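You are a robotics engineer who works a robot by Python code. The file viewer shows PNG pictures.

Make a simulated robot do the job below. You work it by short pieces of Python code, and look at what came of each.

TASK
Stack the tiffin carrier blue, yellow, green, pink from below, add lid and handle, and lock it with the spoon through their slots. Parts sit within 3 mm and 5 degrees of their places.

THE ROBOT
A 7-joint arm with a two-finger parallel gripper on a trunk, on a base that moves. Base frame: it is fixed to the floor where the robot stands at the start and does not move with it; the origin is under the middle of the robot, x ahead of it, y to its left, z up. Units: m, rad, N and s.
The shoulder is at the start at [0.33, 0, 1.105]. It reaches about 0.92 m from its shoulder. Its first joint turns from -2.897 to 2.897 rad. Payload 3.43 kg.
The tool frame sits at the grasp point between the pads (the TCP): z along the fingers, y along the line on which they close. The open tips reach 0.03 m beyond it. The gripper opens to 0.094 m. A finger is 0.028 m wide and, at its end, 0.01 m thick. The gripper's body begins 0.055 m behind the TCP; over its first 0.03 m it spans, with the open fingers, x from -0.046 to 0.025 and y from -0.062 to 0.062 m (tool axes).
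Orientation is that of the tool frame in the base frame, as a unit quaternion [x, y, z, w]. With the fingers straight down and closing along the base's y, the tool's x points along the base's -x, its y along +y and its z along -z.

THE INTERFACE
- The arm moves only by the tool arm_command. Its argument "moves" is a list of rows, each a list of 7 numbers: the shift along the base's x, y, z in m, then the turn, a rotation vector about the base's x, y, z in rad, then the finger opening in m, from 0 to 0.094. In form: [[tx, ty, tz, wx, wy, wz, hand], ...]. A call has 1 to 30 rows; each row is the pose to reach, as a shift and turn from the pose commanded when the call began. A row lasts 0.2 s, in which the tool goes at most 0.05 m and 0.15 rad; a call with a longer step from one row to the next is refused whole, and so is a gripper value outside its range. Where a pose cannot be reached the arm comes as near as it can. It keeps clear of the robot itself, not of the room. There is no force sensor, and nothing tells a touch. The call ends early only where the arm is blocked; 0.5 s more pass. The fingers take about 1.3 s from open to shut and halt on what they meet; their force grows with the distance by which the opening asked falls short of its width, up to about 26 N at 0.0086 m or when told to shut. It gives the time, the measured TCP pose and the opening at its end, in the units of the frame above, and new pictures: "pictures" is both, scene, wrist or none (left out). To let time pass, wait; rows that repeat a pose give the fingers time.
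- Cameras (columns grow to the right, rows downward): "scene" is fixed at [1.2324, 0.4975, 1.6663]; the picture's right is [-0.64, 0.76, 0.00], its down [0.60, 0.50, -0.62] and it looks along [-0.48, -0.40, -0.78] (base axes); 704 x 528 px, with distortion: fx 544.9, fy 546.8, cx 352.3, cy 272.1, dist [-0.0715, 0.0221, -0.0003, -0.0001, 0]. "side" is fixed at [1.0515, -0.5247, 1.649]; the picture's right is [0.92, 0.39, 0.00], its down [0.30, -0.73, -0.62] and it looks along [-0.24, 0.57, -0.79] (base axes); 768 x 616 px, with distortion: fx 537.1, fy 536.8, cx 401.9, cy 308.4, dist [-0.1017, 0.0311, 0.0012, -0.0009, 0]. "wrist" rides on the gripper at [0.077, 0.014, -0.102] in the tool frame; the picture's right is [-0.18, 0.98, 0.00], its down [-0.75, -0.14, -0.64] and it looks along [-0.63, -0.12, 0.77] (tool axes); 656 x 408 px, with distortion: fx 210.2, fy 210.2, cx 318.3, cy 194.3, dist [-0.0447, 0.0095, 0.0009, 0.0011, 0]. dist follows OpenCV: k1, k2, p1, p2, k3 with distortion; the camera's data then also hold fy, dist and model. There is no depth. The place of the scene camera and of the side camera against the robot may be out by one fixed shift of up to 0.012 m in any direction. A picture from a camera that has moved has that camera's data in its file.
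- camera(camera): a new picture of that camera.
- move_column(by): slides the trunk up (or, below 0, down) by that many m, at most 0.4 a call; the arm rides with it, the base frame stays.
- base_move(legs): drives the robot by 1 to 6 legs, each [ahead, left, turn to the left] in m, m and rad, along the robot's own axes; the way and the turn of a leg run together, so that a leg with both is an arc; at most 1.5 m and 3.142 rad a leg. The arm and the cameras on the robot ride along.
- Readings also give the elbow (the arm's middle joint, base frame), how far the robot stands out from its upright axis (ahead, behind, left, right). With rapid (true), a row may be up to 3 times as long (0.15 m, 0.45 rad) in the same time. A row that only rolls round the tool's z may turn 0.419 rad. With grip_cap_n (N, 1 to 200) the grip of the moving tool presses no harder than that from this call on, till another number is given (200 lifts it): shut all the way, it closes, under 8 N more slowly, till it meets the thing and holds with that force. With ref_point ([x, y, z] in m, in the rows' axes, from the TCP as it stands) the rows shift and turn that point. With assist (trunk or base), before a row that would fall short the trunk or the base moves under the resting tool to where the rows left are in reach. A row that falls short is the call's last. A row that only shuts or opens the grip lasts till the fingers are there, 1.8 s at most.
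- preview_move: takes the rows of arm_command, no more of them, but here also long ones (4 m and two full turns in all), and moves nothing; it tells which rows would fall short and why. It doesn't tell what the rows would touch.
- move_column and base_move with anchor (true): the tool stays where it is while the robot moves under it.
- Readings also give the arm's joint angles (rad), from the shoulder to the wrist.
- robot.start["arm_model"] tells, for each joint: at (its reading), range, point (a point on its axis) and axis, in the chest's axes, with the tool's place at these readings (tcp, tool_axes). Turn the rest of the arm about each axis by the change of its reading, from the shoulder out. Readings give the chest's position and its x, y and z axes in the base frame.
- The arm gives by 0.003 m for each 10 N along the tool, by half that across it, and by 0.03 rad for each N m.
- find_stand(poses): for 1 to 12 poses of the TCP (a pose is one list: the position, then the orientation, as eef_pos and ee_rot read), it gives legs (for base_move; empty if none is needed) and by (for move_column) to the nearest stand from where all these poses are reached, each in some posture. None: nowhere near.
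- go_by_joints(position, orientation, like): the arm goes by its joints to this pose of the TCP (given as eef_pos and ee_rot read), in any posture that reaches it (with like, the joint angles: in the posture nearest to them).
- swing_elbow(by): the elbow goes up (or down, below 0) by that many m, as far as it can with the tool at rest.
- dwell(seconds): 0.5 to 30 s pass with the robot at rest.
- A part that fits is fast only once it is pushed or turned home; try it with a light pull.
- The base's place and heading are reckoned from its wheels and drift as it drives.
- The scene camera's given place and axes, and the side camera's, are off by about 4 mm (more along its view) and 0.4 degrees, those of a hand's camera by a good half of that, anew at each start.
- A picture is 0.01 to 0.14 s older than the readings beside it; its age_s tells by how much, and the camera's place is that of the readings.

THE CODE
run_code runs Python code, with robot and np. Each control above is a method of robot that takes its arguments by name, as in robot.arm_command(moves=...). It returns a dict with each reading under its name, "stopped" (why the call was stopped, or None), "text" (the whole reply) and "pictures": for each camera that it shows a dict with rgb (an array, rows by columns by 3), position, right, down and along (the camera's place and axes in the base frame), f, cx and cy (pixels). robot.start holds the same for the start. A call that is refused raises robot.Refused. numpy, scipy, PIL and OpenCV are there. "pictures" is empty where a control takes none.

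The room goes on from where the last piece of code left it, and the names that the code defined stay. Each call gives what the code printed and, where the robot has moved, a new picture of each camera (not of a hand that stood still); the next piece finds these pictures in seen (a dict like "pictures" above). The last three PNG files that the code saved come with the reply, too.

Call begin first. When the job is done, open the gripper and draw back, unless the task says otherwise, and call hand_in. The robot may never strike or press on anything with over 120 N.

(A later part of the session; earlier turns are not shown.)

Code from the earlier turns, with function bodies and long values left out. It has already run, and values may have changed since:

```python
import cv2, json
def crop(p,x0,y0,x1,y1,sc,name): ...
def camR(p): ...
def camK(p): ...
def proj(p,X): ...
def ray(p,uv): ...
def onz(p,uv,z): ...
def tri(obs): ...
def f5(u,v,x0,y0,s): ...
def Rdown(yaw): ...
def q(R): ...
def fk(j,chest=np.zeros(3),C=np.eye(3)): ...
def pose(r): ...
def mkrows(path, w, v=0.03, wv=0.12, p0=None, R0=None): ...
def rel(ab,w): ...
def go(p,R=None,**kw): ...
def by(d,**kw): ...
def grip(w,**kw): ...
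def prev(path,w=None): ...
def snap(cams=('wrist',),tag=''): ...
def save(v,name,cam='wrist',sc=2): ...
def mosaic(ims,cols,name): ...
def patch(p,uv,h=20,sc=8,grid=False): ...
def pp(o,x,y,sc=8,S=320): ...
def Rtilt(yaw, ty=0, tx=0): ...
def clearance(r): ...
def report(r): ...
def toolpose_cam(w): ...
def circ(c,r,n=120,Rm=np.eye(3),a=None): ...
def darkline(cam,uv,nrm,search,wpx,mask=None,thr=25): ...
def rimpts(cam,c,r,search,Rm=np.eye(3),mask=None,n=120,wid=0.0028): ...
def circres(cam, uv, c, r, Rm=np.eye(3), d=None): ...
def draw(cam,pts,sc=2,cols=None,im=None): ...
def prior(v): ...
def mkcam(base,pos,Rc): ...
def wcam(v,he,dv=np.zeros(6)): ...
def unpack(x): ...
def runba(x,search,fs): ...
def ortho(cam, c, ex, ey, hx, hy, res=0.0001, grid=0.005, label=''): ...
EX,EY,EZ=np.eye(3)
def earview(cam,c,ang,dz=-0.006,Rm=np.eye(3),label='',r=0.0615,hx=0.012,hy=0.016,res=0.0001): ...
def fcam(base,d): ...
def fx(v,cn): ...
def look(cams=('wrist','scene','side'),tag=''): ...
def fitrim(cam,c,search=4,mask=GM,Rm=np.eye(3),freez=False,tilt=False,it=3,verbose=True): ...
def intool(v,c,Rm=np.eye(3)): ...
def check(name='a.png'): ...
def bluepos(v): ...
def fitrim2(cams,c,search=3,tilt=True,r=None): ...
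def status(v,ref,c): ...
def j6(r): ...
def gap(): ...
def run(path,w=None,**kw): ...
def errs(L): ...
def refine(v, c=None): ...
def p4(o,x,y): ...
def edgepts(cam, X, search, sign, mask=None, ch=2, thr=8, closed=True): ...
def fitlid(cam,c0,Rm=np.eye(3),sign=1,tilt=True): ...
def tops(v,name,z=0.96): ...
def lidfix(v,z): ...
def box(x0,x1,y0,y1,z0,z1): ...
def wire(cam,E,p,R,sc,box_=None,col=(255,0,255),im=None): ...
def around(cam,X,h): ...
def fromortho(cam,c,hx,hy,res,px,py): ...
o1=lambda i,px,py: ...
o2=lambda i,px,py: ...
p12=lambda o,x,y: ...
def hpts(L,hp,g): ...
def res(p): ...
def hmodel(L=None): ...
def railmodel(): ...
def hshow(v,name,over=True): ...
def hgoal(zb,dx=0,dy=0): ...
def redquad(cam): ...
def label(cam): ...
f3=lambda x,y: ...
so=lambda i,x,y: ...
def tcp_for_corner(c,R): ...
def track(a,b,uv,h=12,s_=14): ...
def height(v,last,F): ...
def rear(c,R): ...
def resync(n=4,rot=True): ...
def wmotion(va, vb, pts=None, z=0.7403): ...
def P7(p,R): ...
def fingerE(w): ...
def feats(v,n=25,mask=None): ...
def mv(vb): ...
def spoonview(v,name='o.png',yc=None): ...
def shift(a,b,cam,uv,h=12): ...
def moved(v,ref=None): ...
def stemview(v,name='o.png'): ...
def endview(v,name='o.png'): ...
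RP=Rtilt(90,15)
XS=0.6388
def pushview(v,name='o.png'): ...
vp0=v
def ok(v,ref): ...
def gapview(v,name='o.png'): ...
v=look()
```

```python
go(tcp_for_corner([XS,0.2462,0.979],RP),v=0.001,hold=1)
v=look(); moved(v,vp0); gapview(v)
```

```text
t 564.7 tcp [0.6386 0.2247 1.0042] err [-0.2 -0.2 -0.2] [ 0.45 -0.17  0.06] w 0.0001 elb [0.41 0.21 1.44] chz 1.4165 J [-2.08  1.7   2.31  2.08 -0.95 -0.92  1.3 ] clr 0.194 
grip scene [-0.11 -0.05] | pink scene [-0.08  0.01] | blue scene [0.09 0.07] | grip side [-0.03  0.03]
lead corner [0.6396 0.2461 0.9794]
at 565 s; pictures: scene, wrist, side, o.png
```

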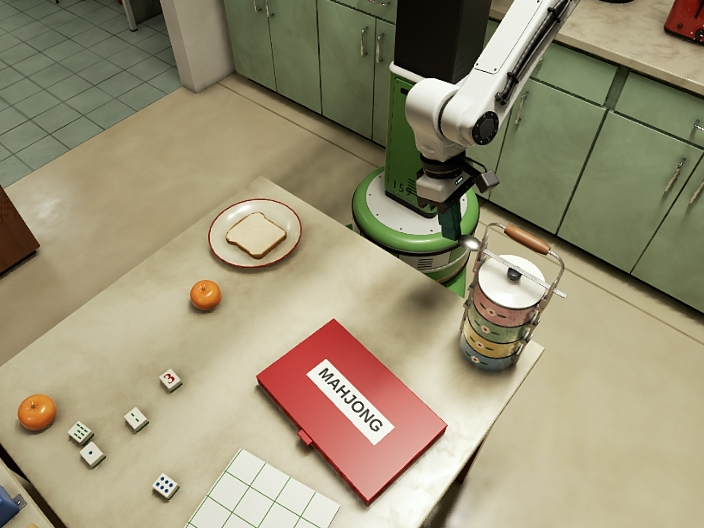

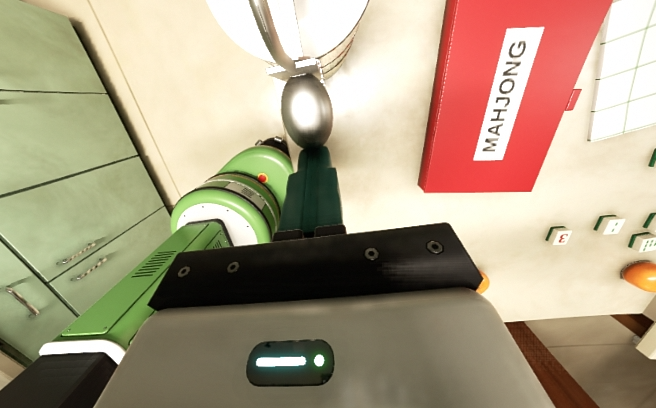

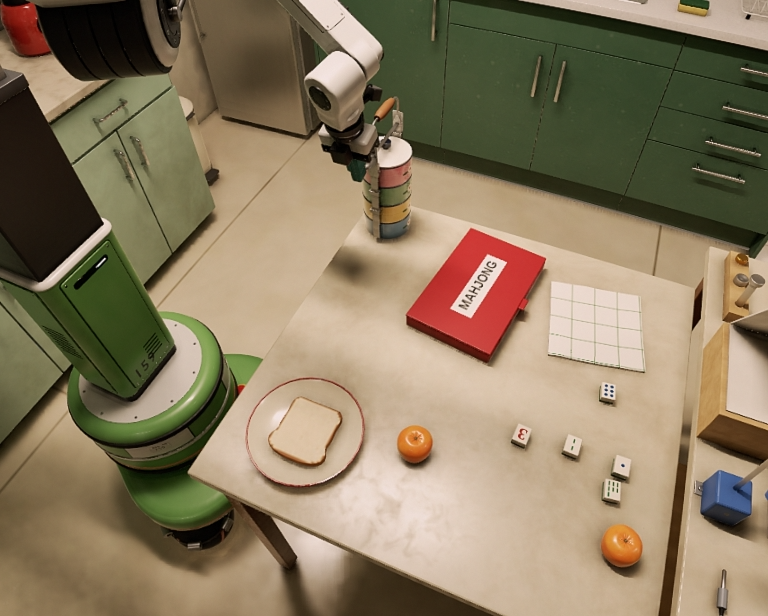

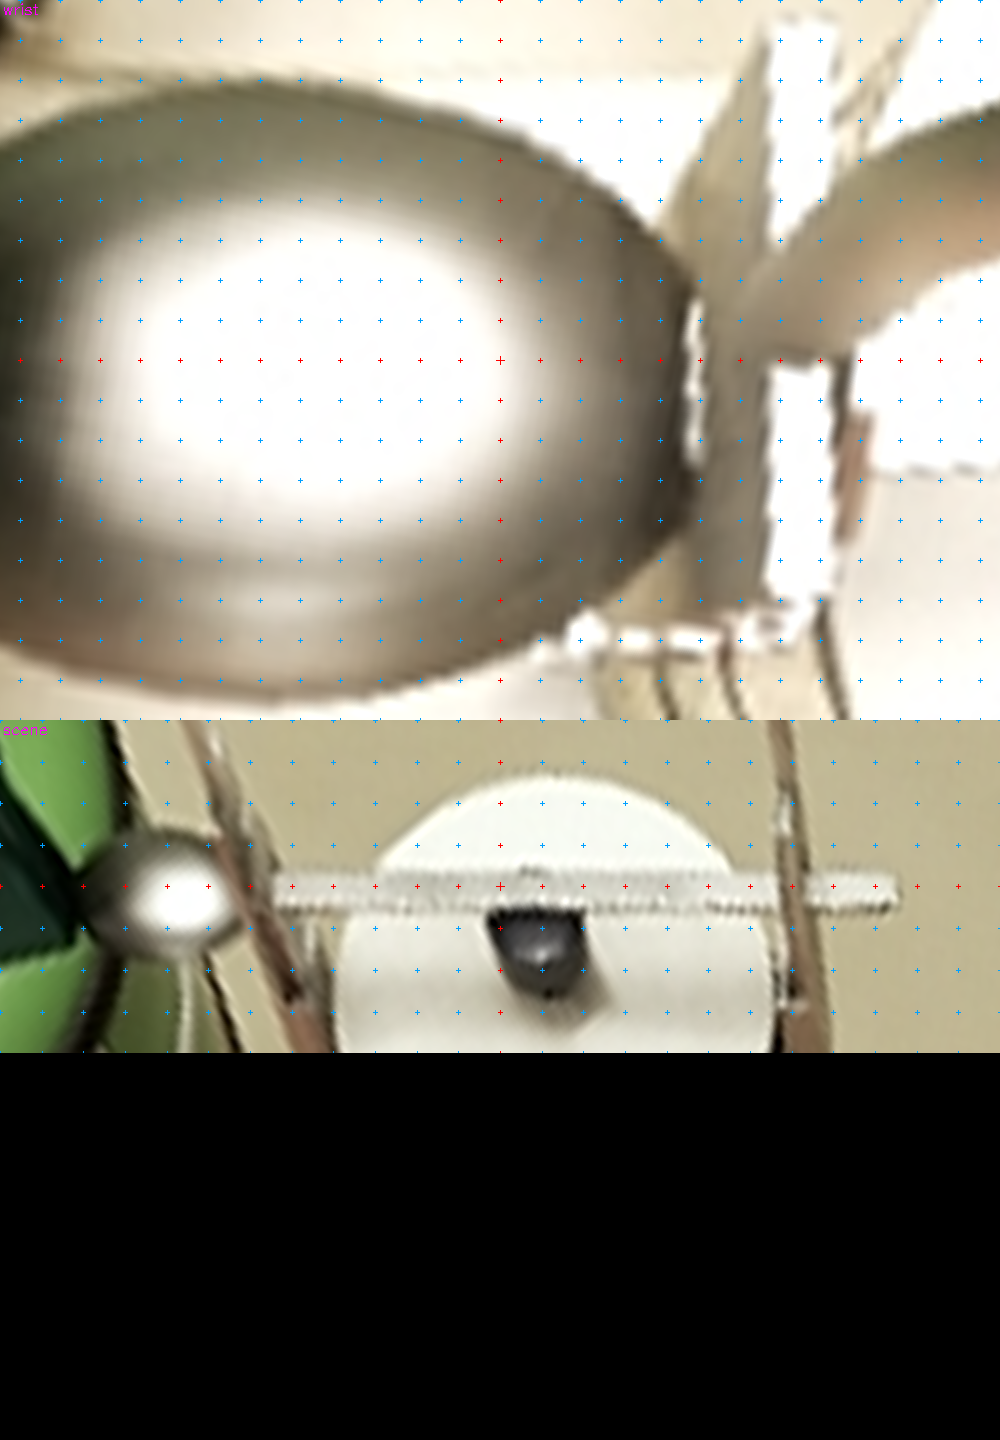

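```python
by([0,-0.01,0],v=0.003)
by([0,-0.06,0.01],v=0.012,hold=1)
v=look(); moved(v,vp0)
RVW=Rtilt(100,50)
pa=[(np.array([0.69,0.13,0.97]),Rtilt(95,30)),(np.array([0.74,0.15,0.90]),RVW)]
prev(pa)
run(pa,v=0.012,wv=0.08,hold=2)
v=look(); vf=v; moved(v,vp0)
crop(v['wrist'],200,0,440,160,6,'w.png')
ims=[cv2.resize(np.ascontiguousarray(v['scene']['rgb'][210:385,440:580]),None,fx=6,fy=6,interpolation=cv2.INTER_CUBIC),cv2.resize(np.ascontiguousarray(v['side']['rgb'][85:250,335:435]),None,fx=6,fy=6,interpolation=cv2.INTER_CUBIC)]
mosaic(ims,2,'o.png')
```

```text
t 566.0 tcp [0.6383 0.2152 1.0032] err [-0.5  0.3 -1.2] [ 0.45 -0.17  0.06] w 0.0001 elb [0.41 0.21 1.43] chz 1.4165 J [-2.08  1.69  2.31  2.11 -0.92 -0.94  1.27] clr 0.200 
t 567.9 tcp [0.6385 0.1553 1.0138] err [-0.3  0.4 -0.6] [ 0.45 -0.33  0.04] w 0.0001 elb [0.4  0.21 1.42] chz 1.4165 J [-2.09  1.65  2.3   2.3  -0.81 -1.09  1.1 ] clr 0.250 
grip scene [-0.12 -0.05] | pink scene [-0.1   0.01] | blue scene [0.09 0.07] | grip side [-0.05  0.07]
every row is in reach
t 572.2 tcp [0.7385 0.151  0.8998] err [-1.5  1.  -0.2] [ 0.07 -0.34 -0.05] w 0.0001 elb [0.57 0.19 1.22] chz 1.4169 J [-1.64  1.09  2.34  1.94 -0.22 -1.83  0.67] clr 0.171 
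grip scene [-0.15 -0.05] | pink scene [-0.08  0.03] | blue scene [0.11 0.09] | grip side [-0.05  0.04]
at 572 s; pictures: scene, wrist, side, w.png, o.png
```

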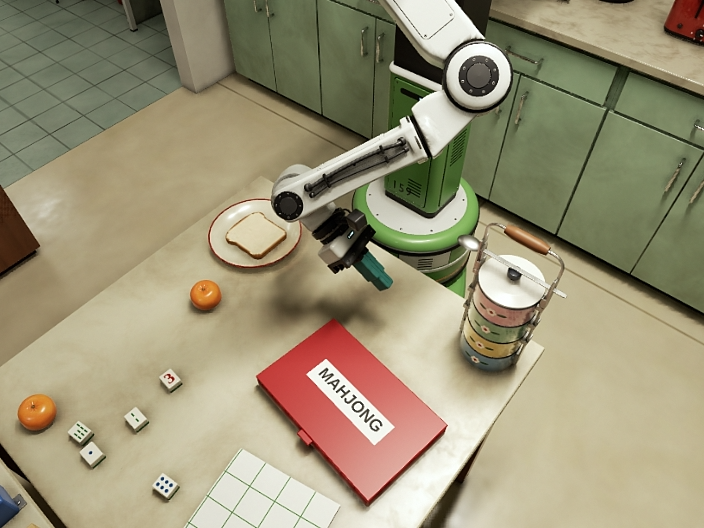

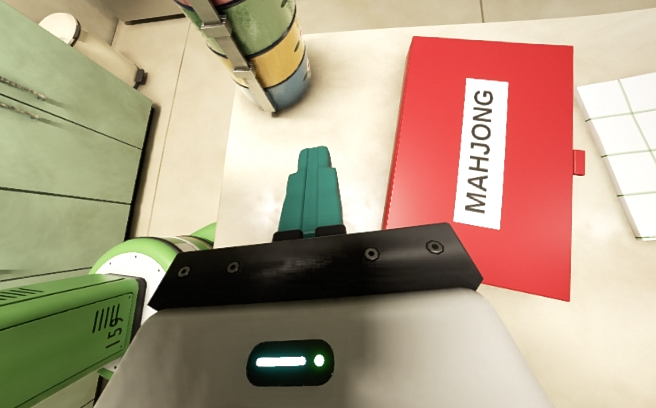

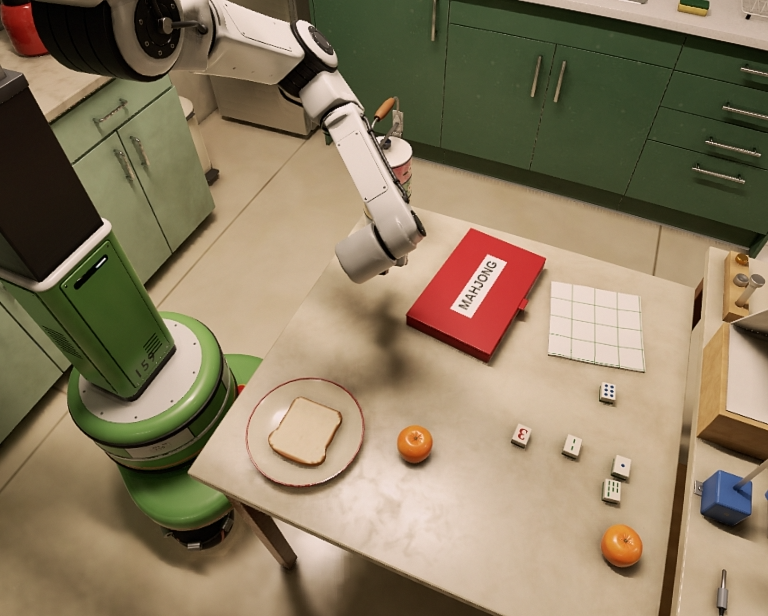

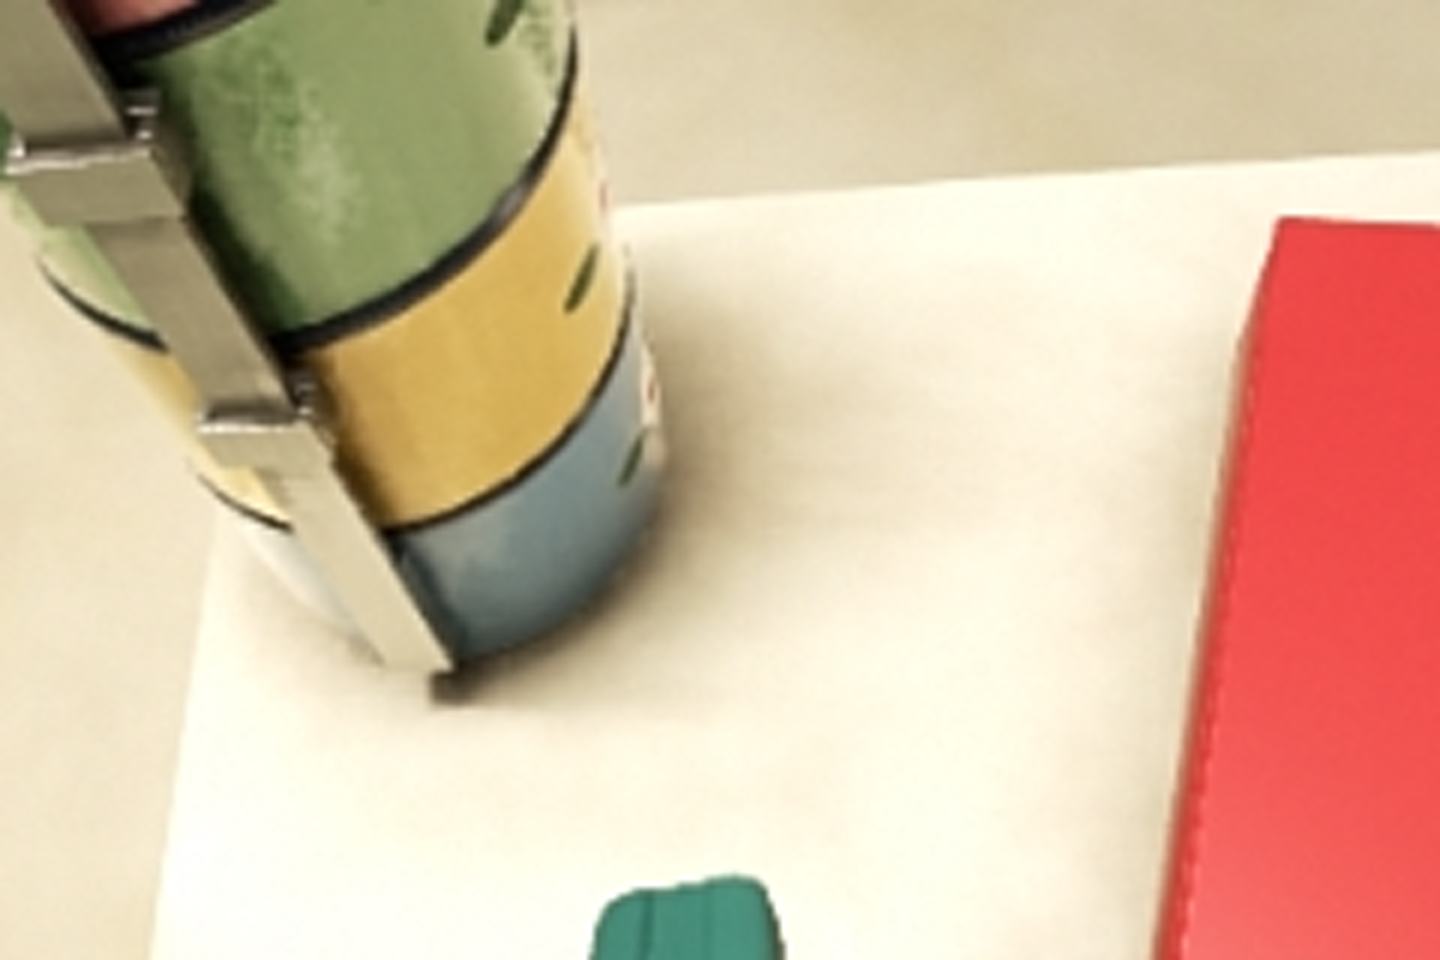

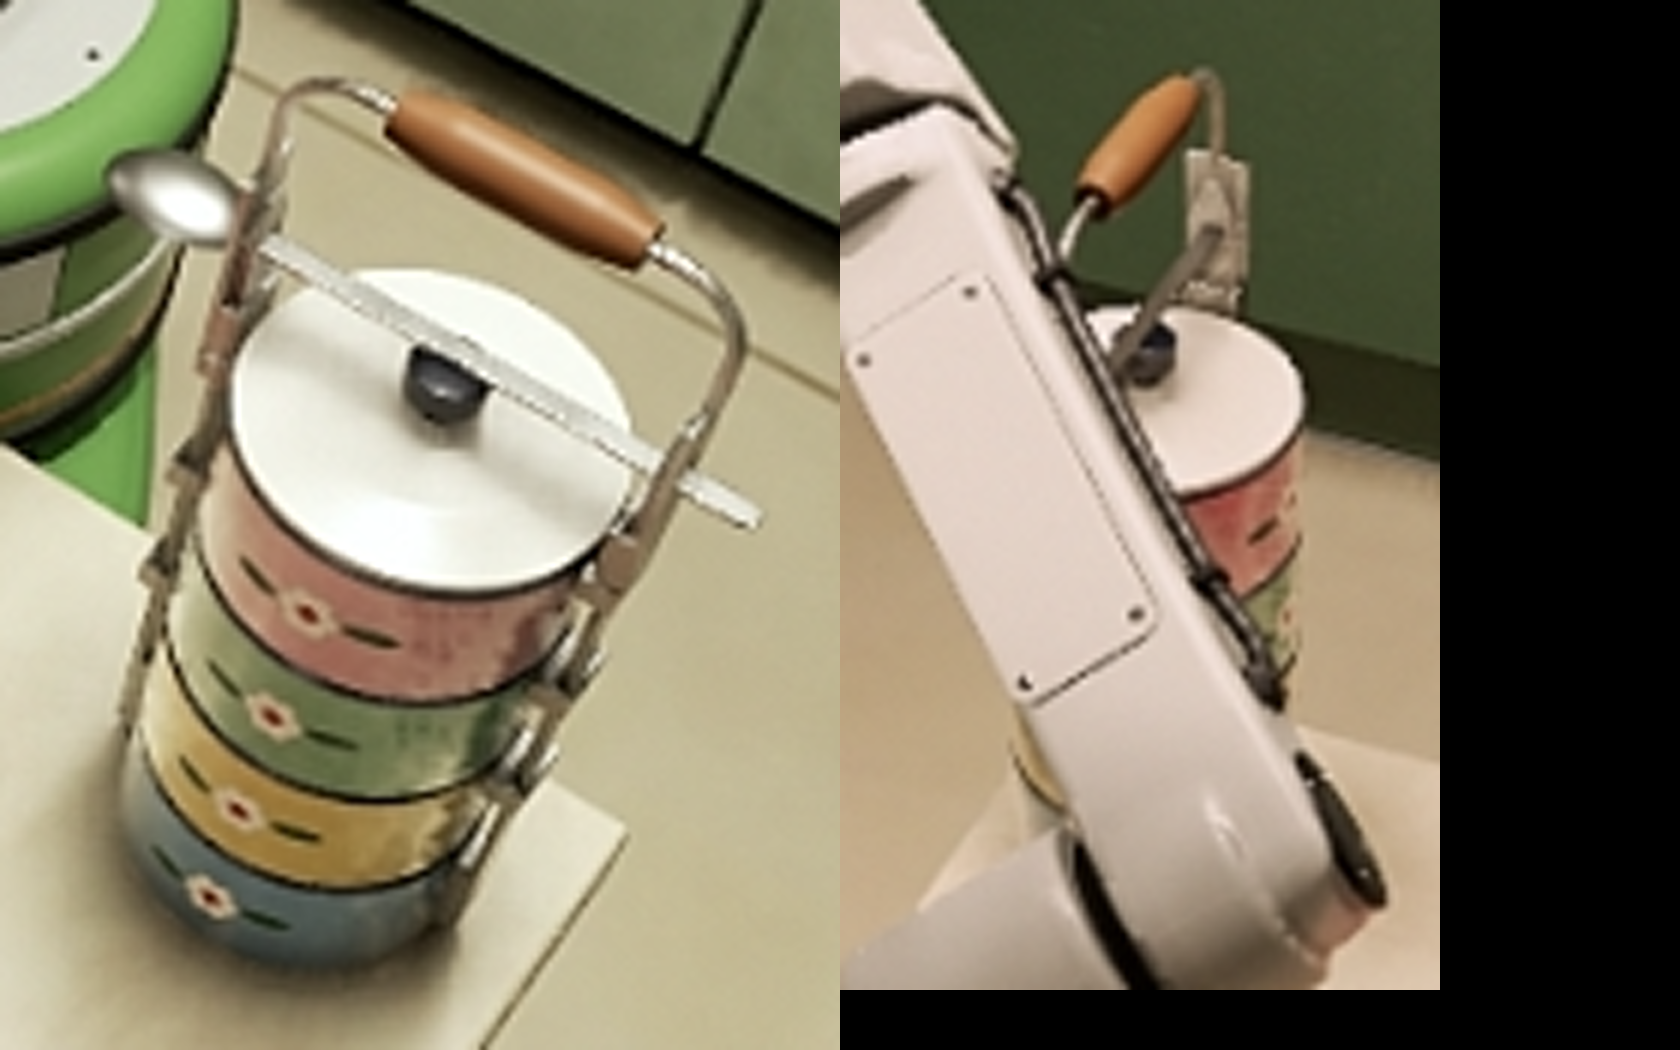

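```python
pa=[(np.array([0.78,0.09,0.97]),Rtilt(100,30)),(np.array([0.88,-0.05,1.02]),Rtilt(100,10))]
prev(pa)
for q in pa:
    r=run([q],v=0.015,wv=0.08,hold=1)
r=grip(0.08,hold=3)
va_=look()
r=robot.dwell(seconds=8)
v=look(); moved(v,vp0)
print('spoon tip shift',shift(va_,v,'scene',(563,294),6),'bowl',shift(va_,v,'scene',(470,243),10))
print(lidfix(v,0.9558))
ims=[cv2.resize(np.ascontiguousarray(v['scene']['rgb'][210:385,440:580]),None,fx=6,fy=6,interpolation=cv2.INTER_CUBIC),cv2.resize(np.ascontiguousarray(v['side']['rgb'][85:250,335:435]),None,fx=6,fy=6,interpolation=cv2.INTER_CUBIC)]
mosaic(ims,2,'o.png')
```

```text
every row is in reach
t 574.5 tcp [0.7801 0.0903 0.9701] err [0.1 0.3 0.1] [0.02 0.09 0.02] w 0.0001 elb [0.56 0.2  1.24] chz 1.4147 J [-1.69  1.13  2.09  2.15 -0.55 -1.8   0.79] clr 0.198 
t 577.9 tcp [ 0.8792 -0.0502  1.0216] err [-0.8 -0.2  1.6] [-0.12 -0.34  0.23] w 0.0001 elb [0.69 0.18 1.25] chz 1.4148 J [-1.29  1.13  1.83  2.07 -0.97 -1.71  0.56] clr 0.233 
t 579.8 tcp [ 0.8793 -0.0502  1.0213] err [-0.7 -0.2  1.3] [-0.11 -0.33  0.16] w 0.0803 elb [0.69 0.18 1.25] chz 1.4148 J [-1.29  1.13  1.83  2.07 -0.97 -1.71  0.56] clr 0.233 
grip scene [-0.14 -0.06] | pink scene [-0.08  0.02] | blue scene [0.13 0.08] | grip side ?
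spoon tip shift [0.04 0.  ] bowl [-0.01  0.01]
  lid by fixed cams [0.6391 0.3562 0.956 ] [0.1713 0.6951] [118, 105] 0.1207056842926122
[0.6391 0.3562 0.956  0.003  0.0121]
at 588 s; pictures: scene, wrist, side, o.png
```

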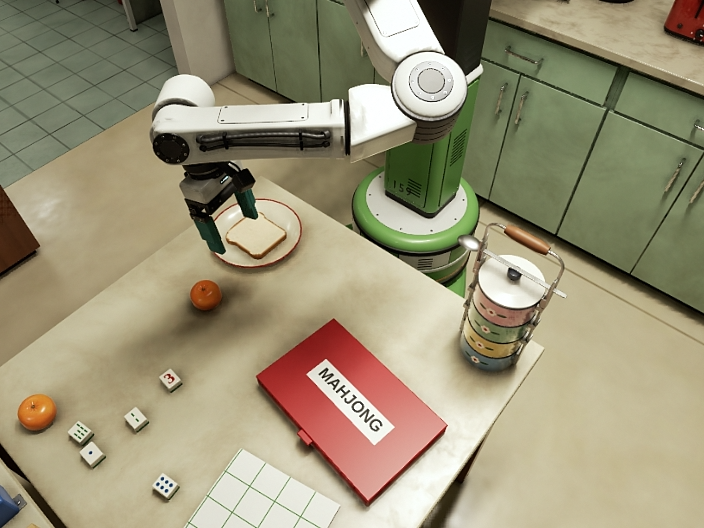

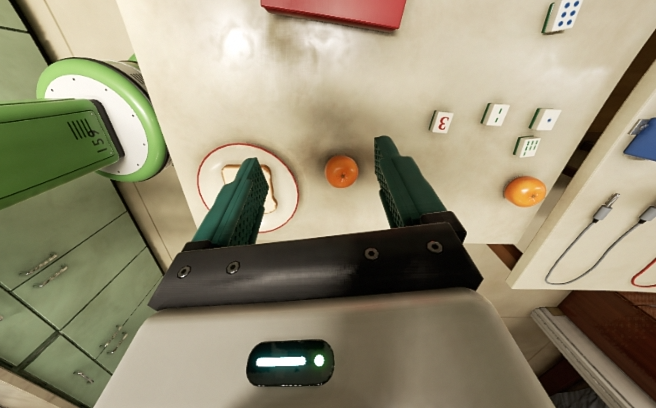

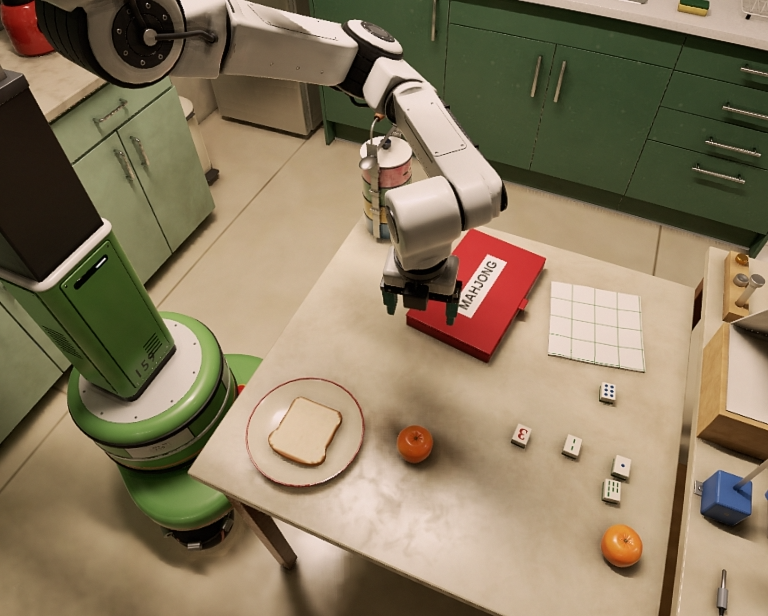

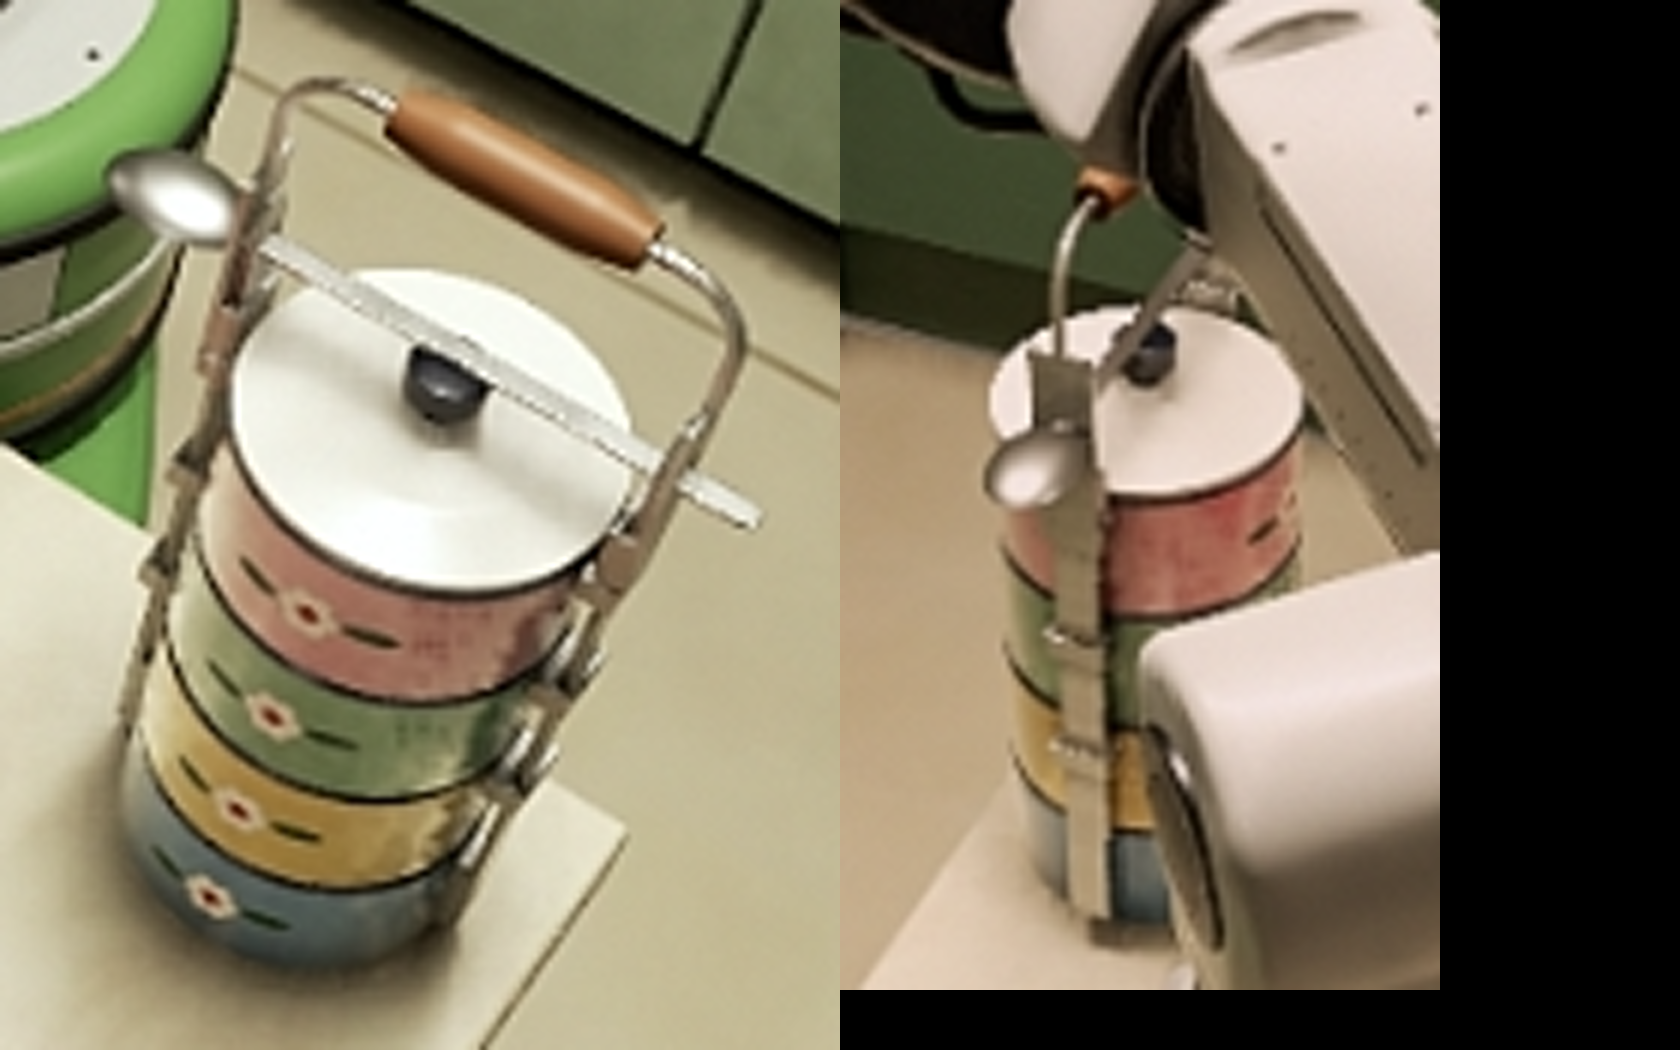

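Request:
hand_in()

```text
Handed in.
```

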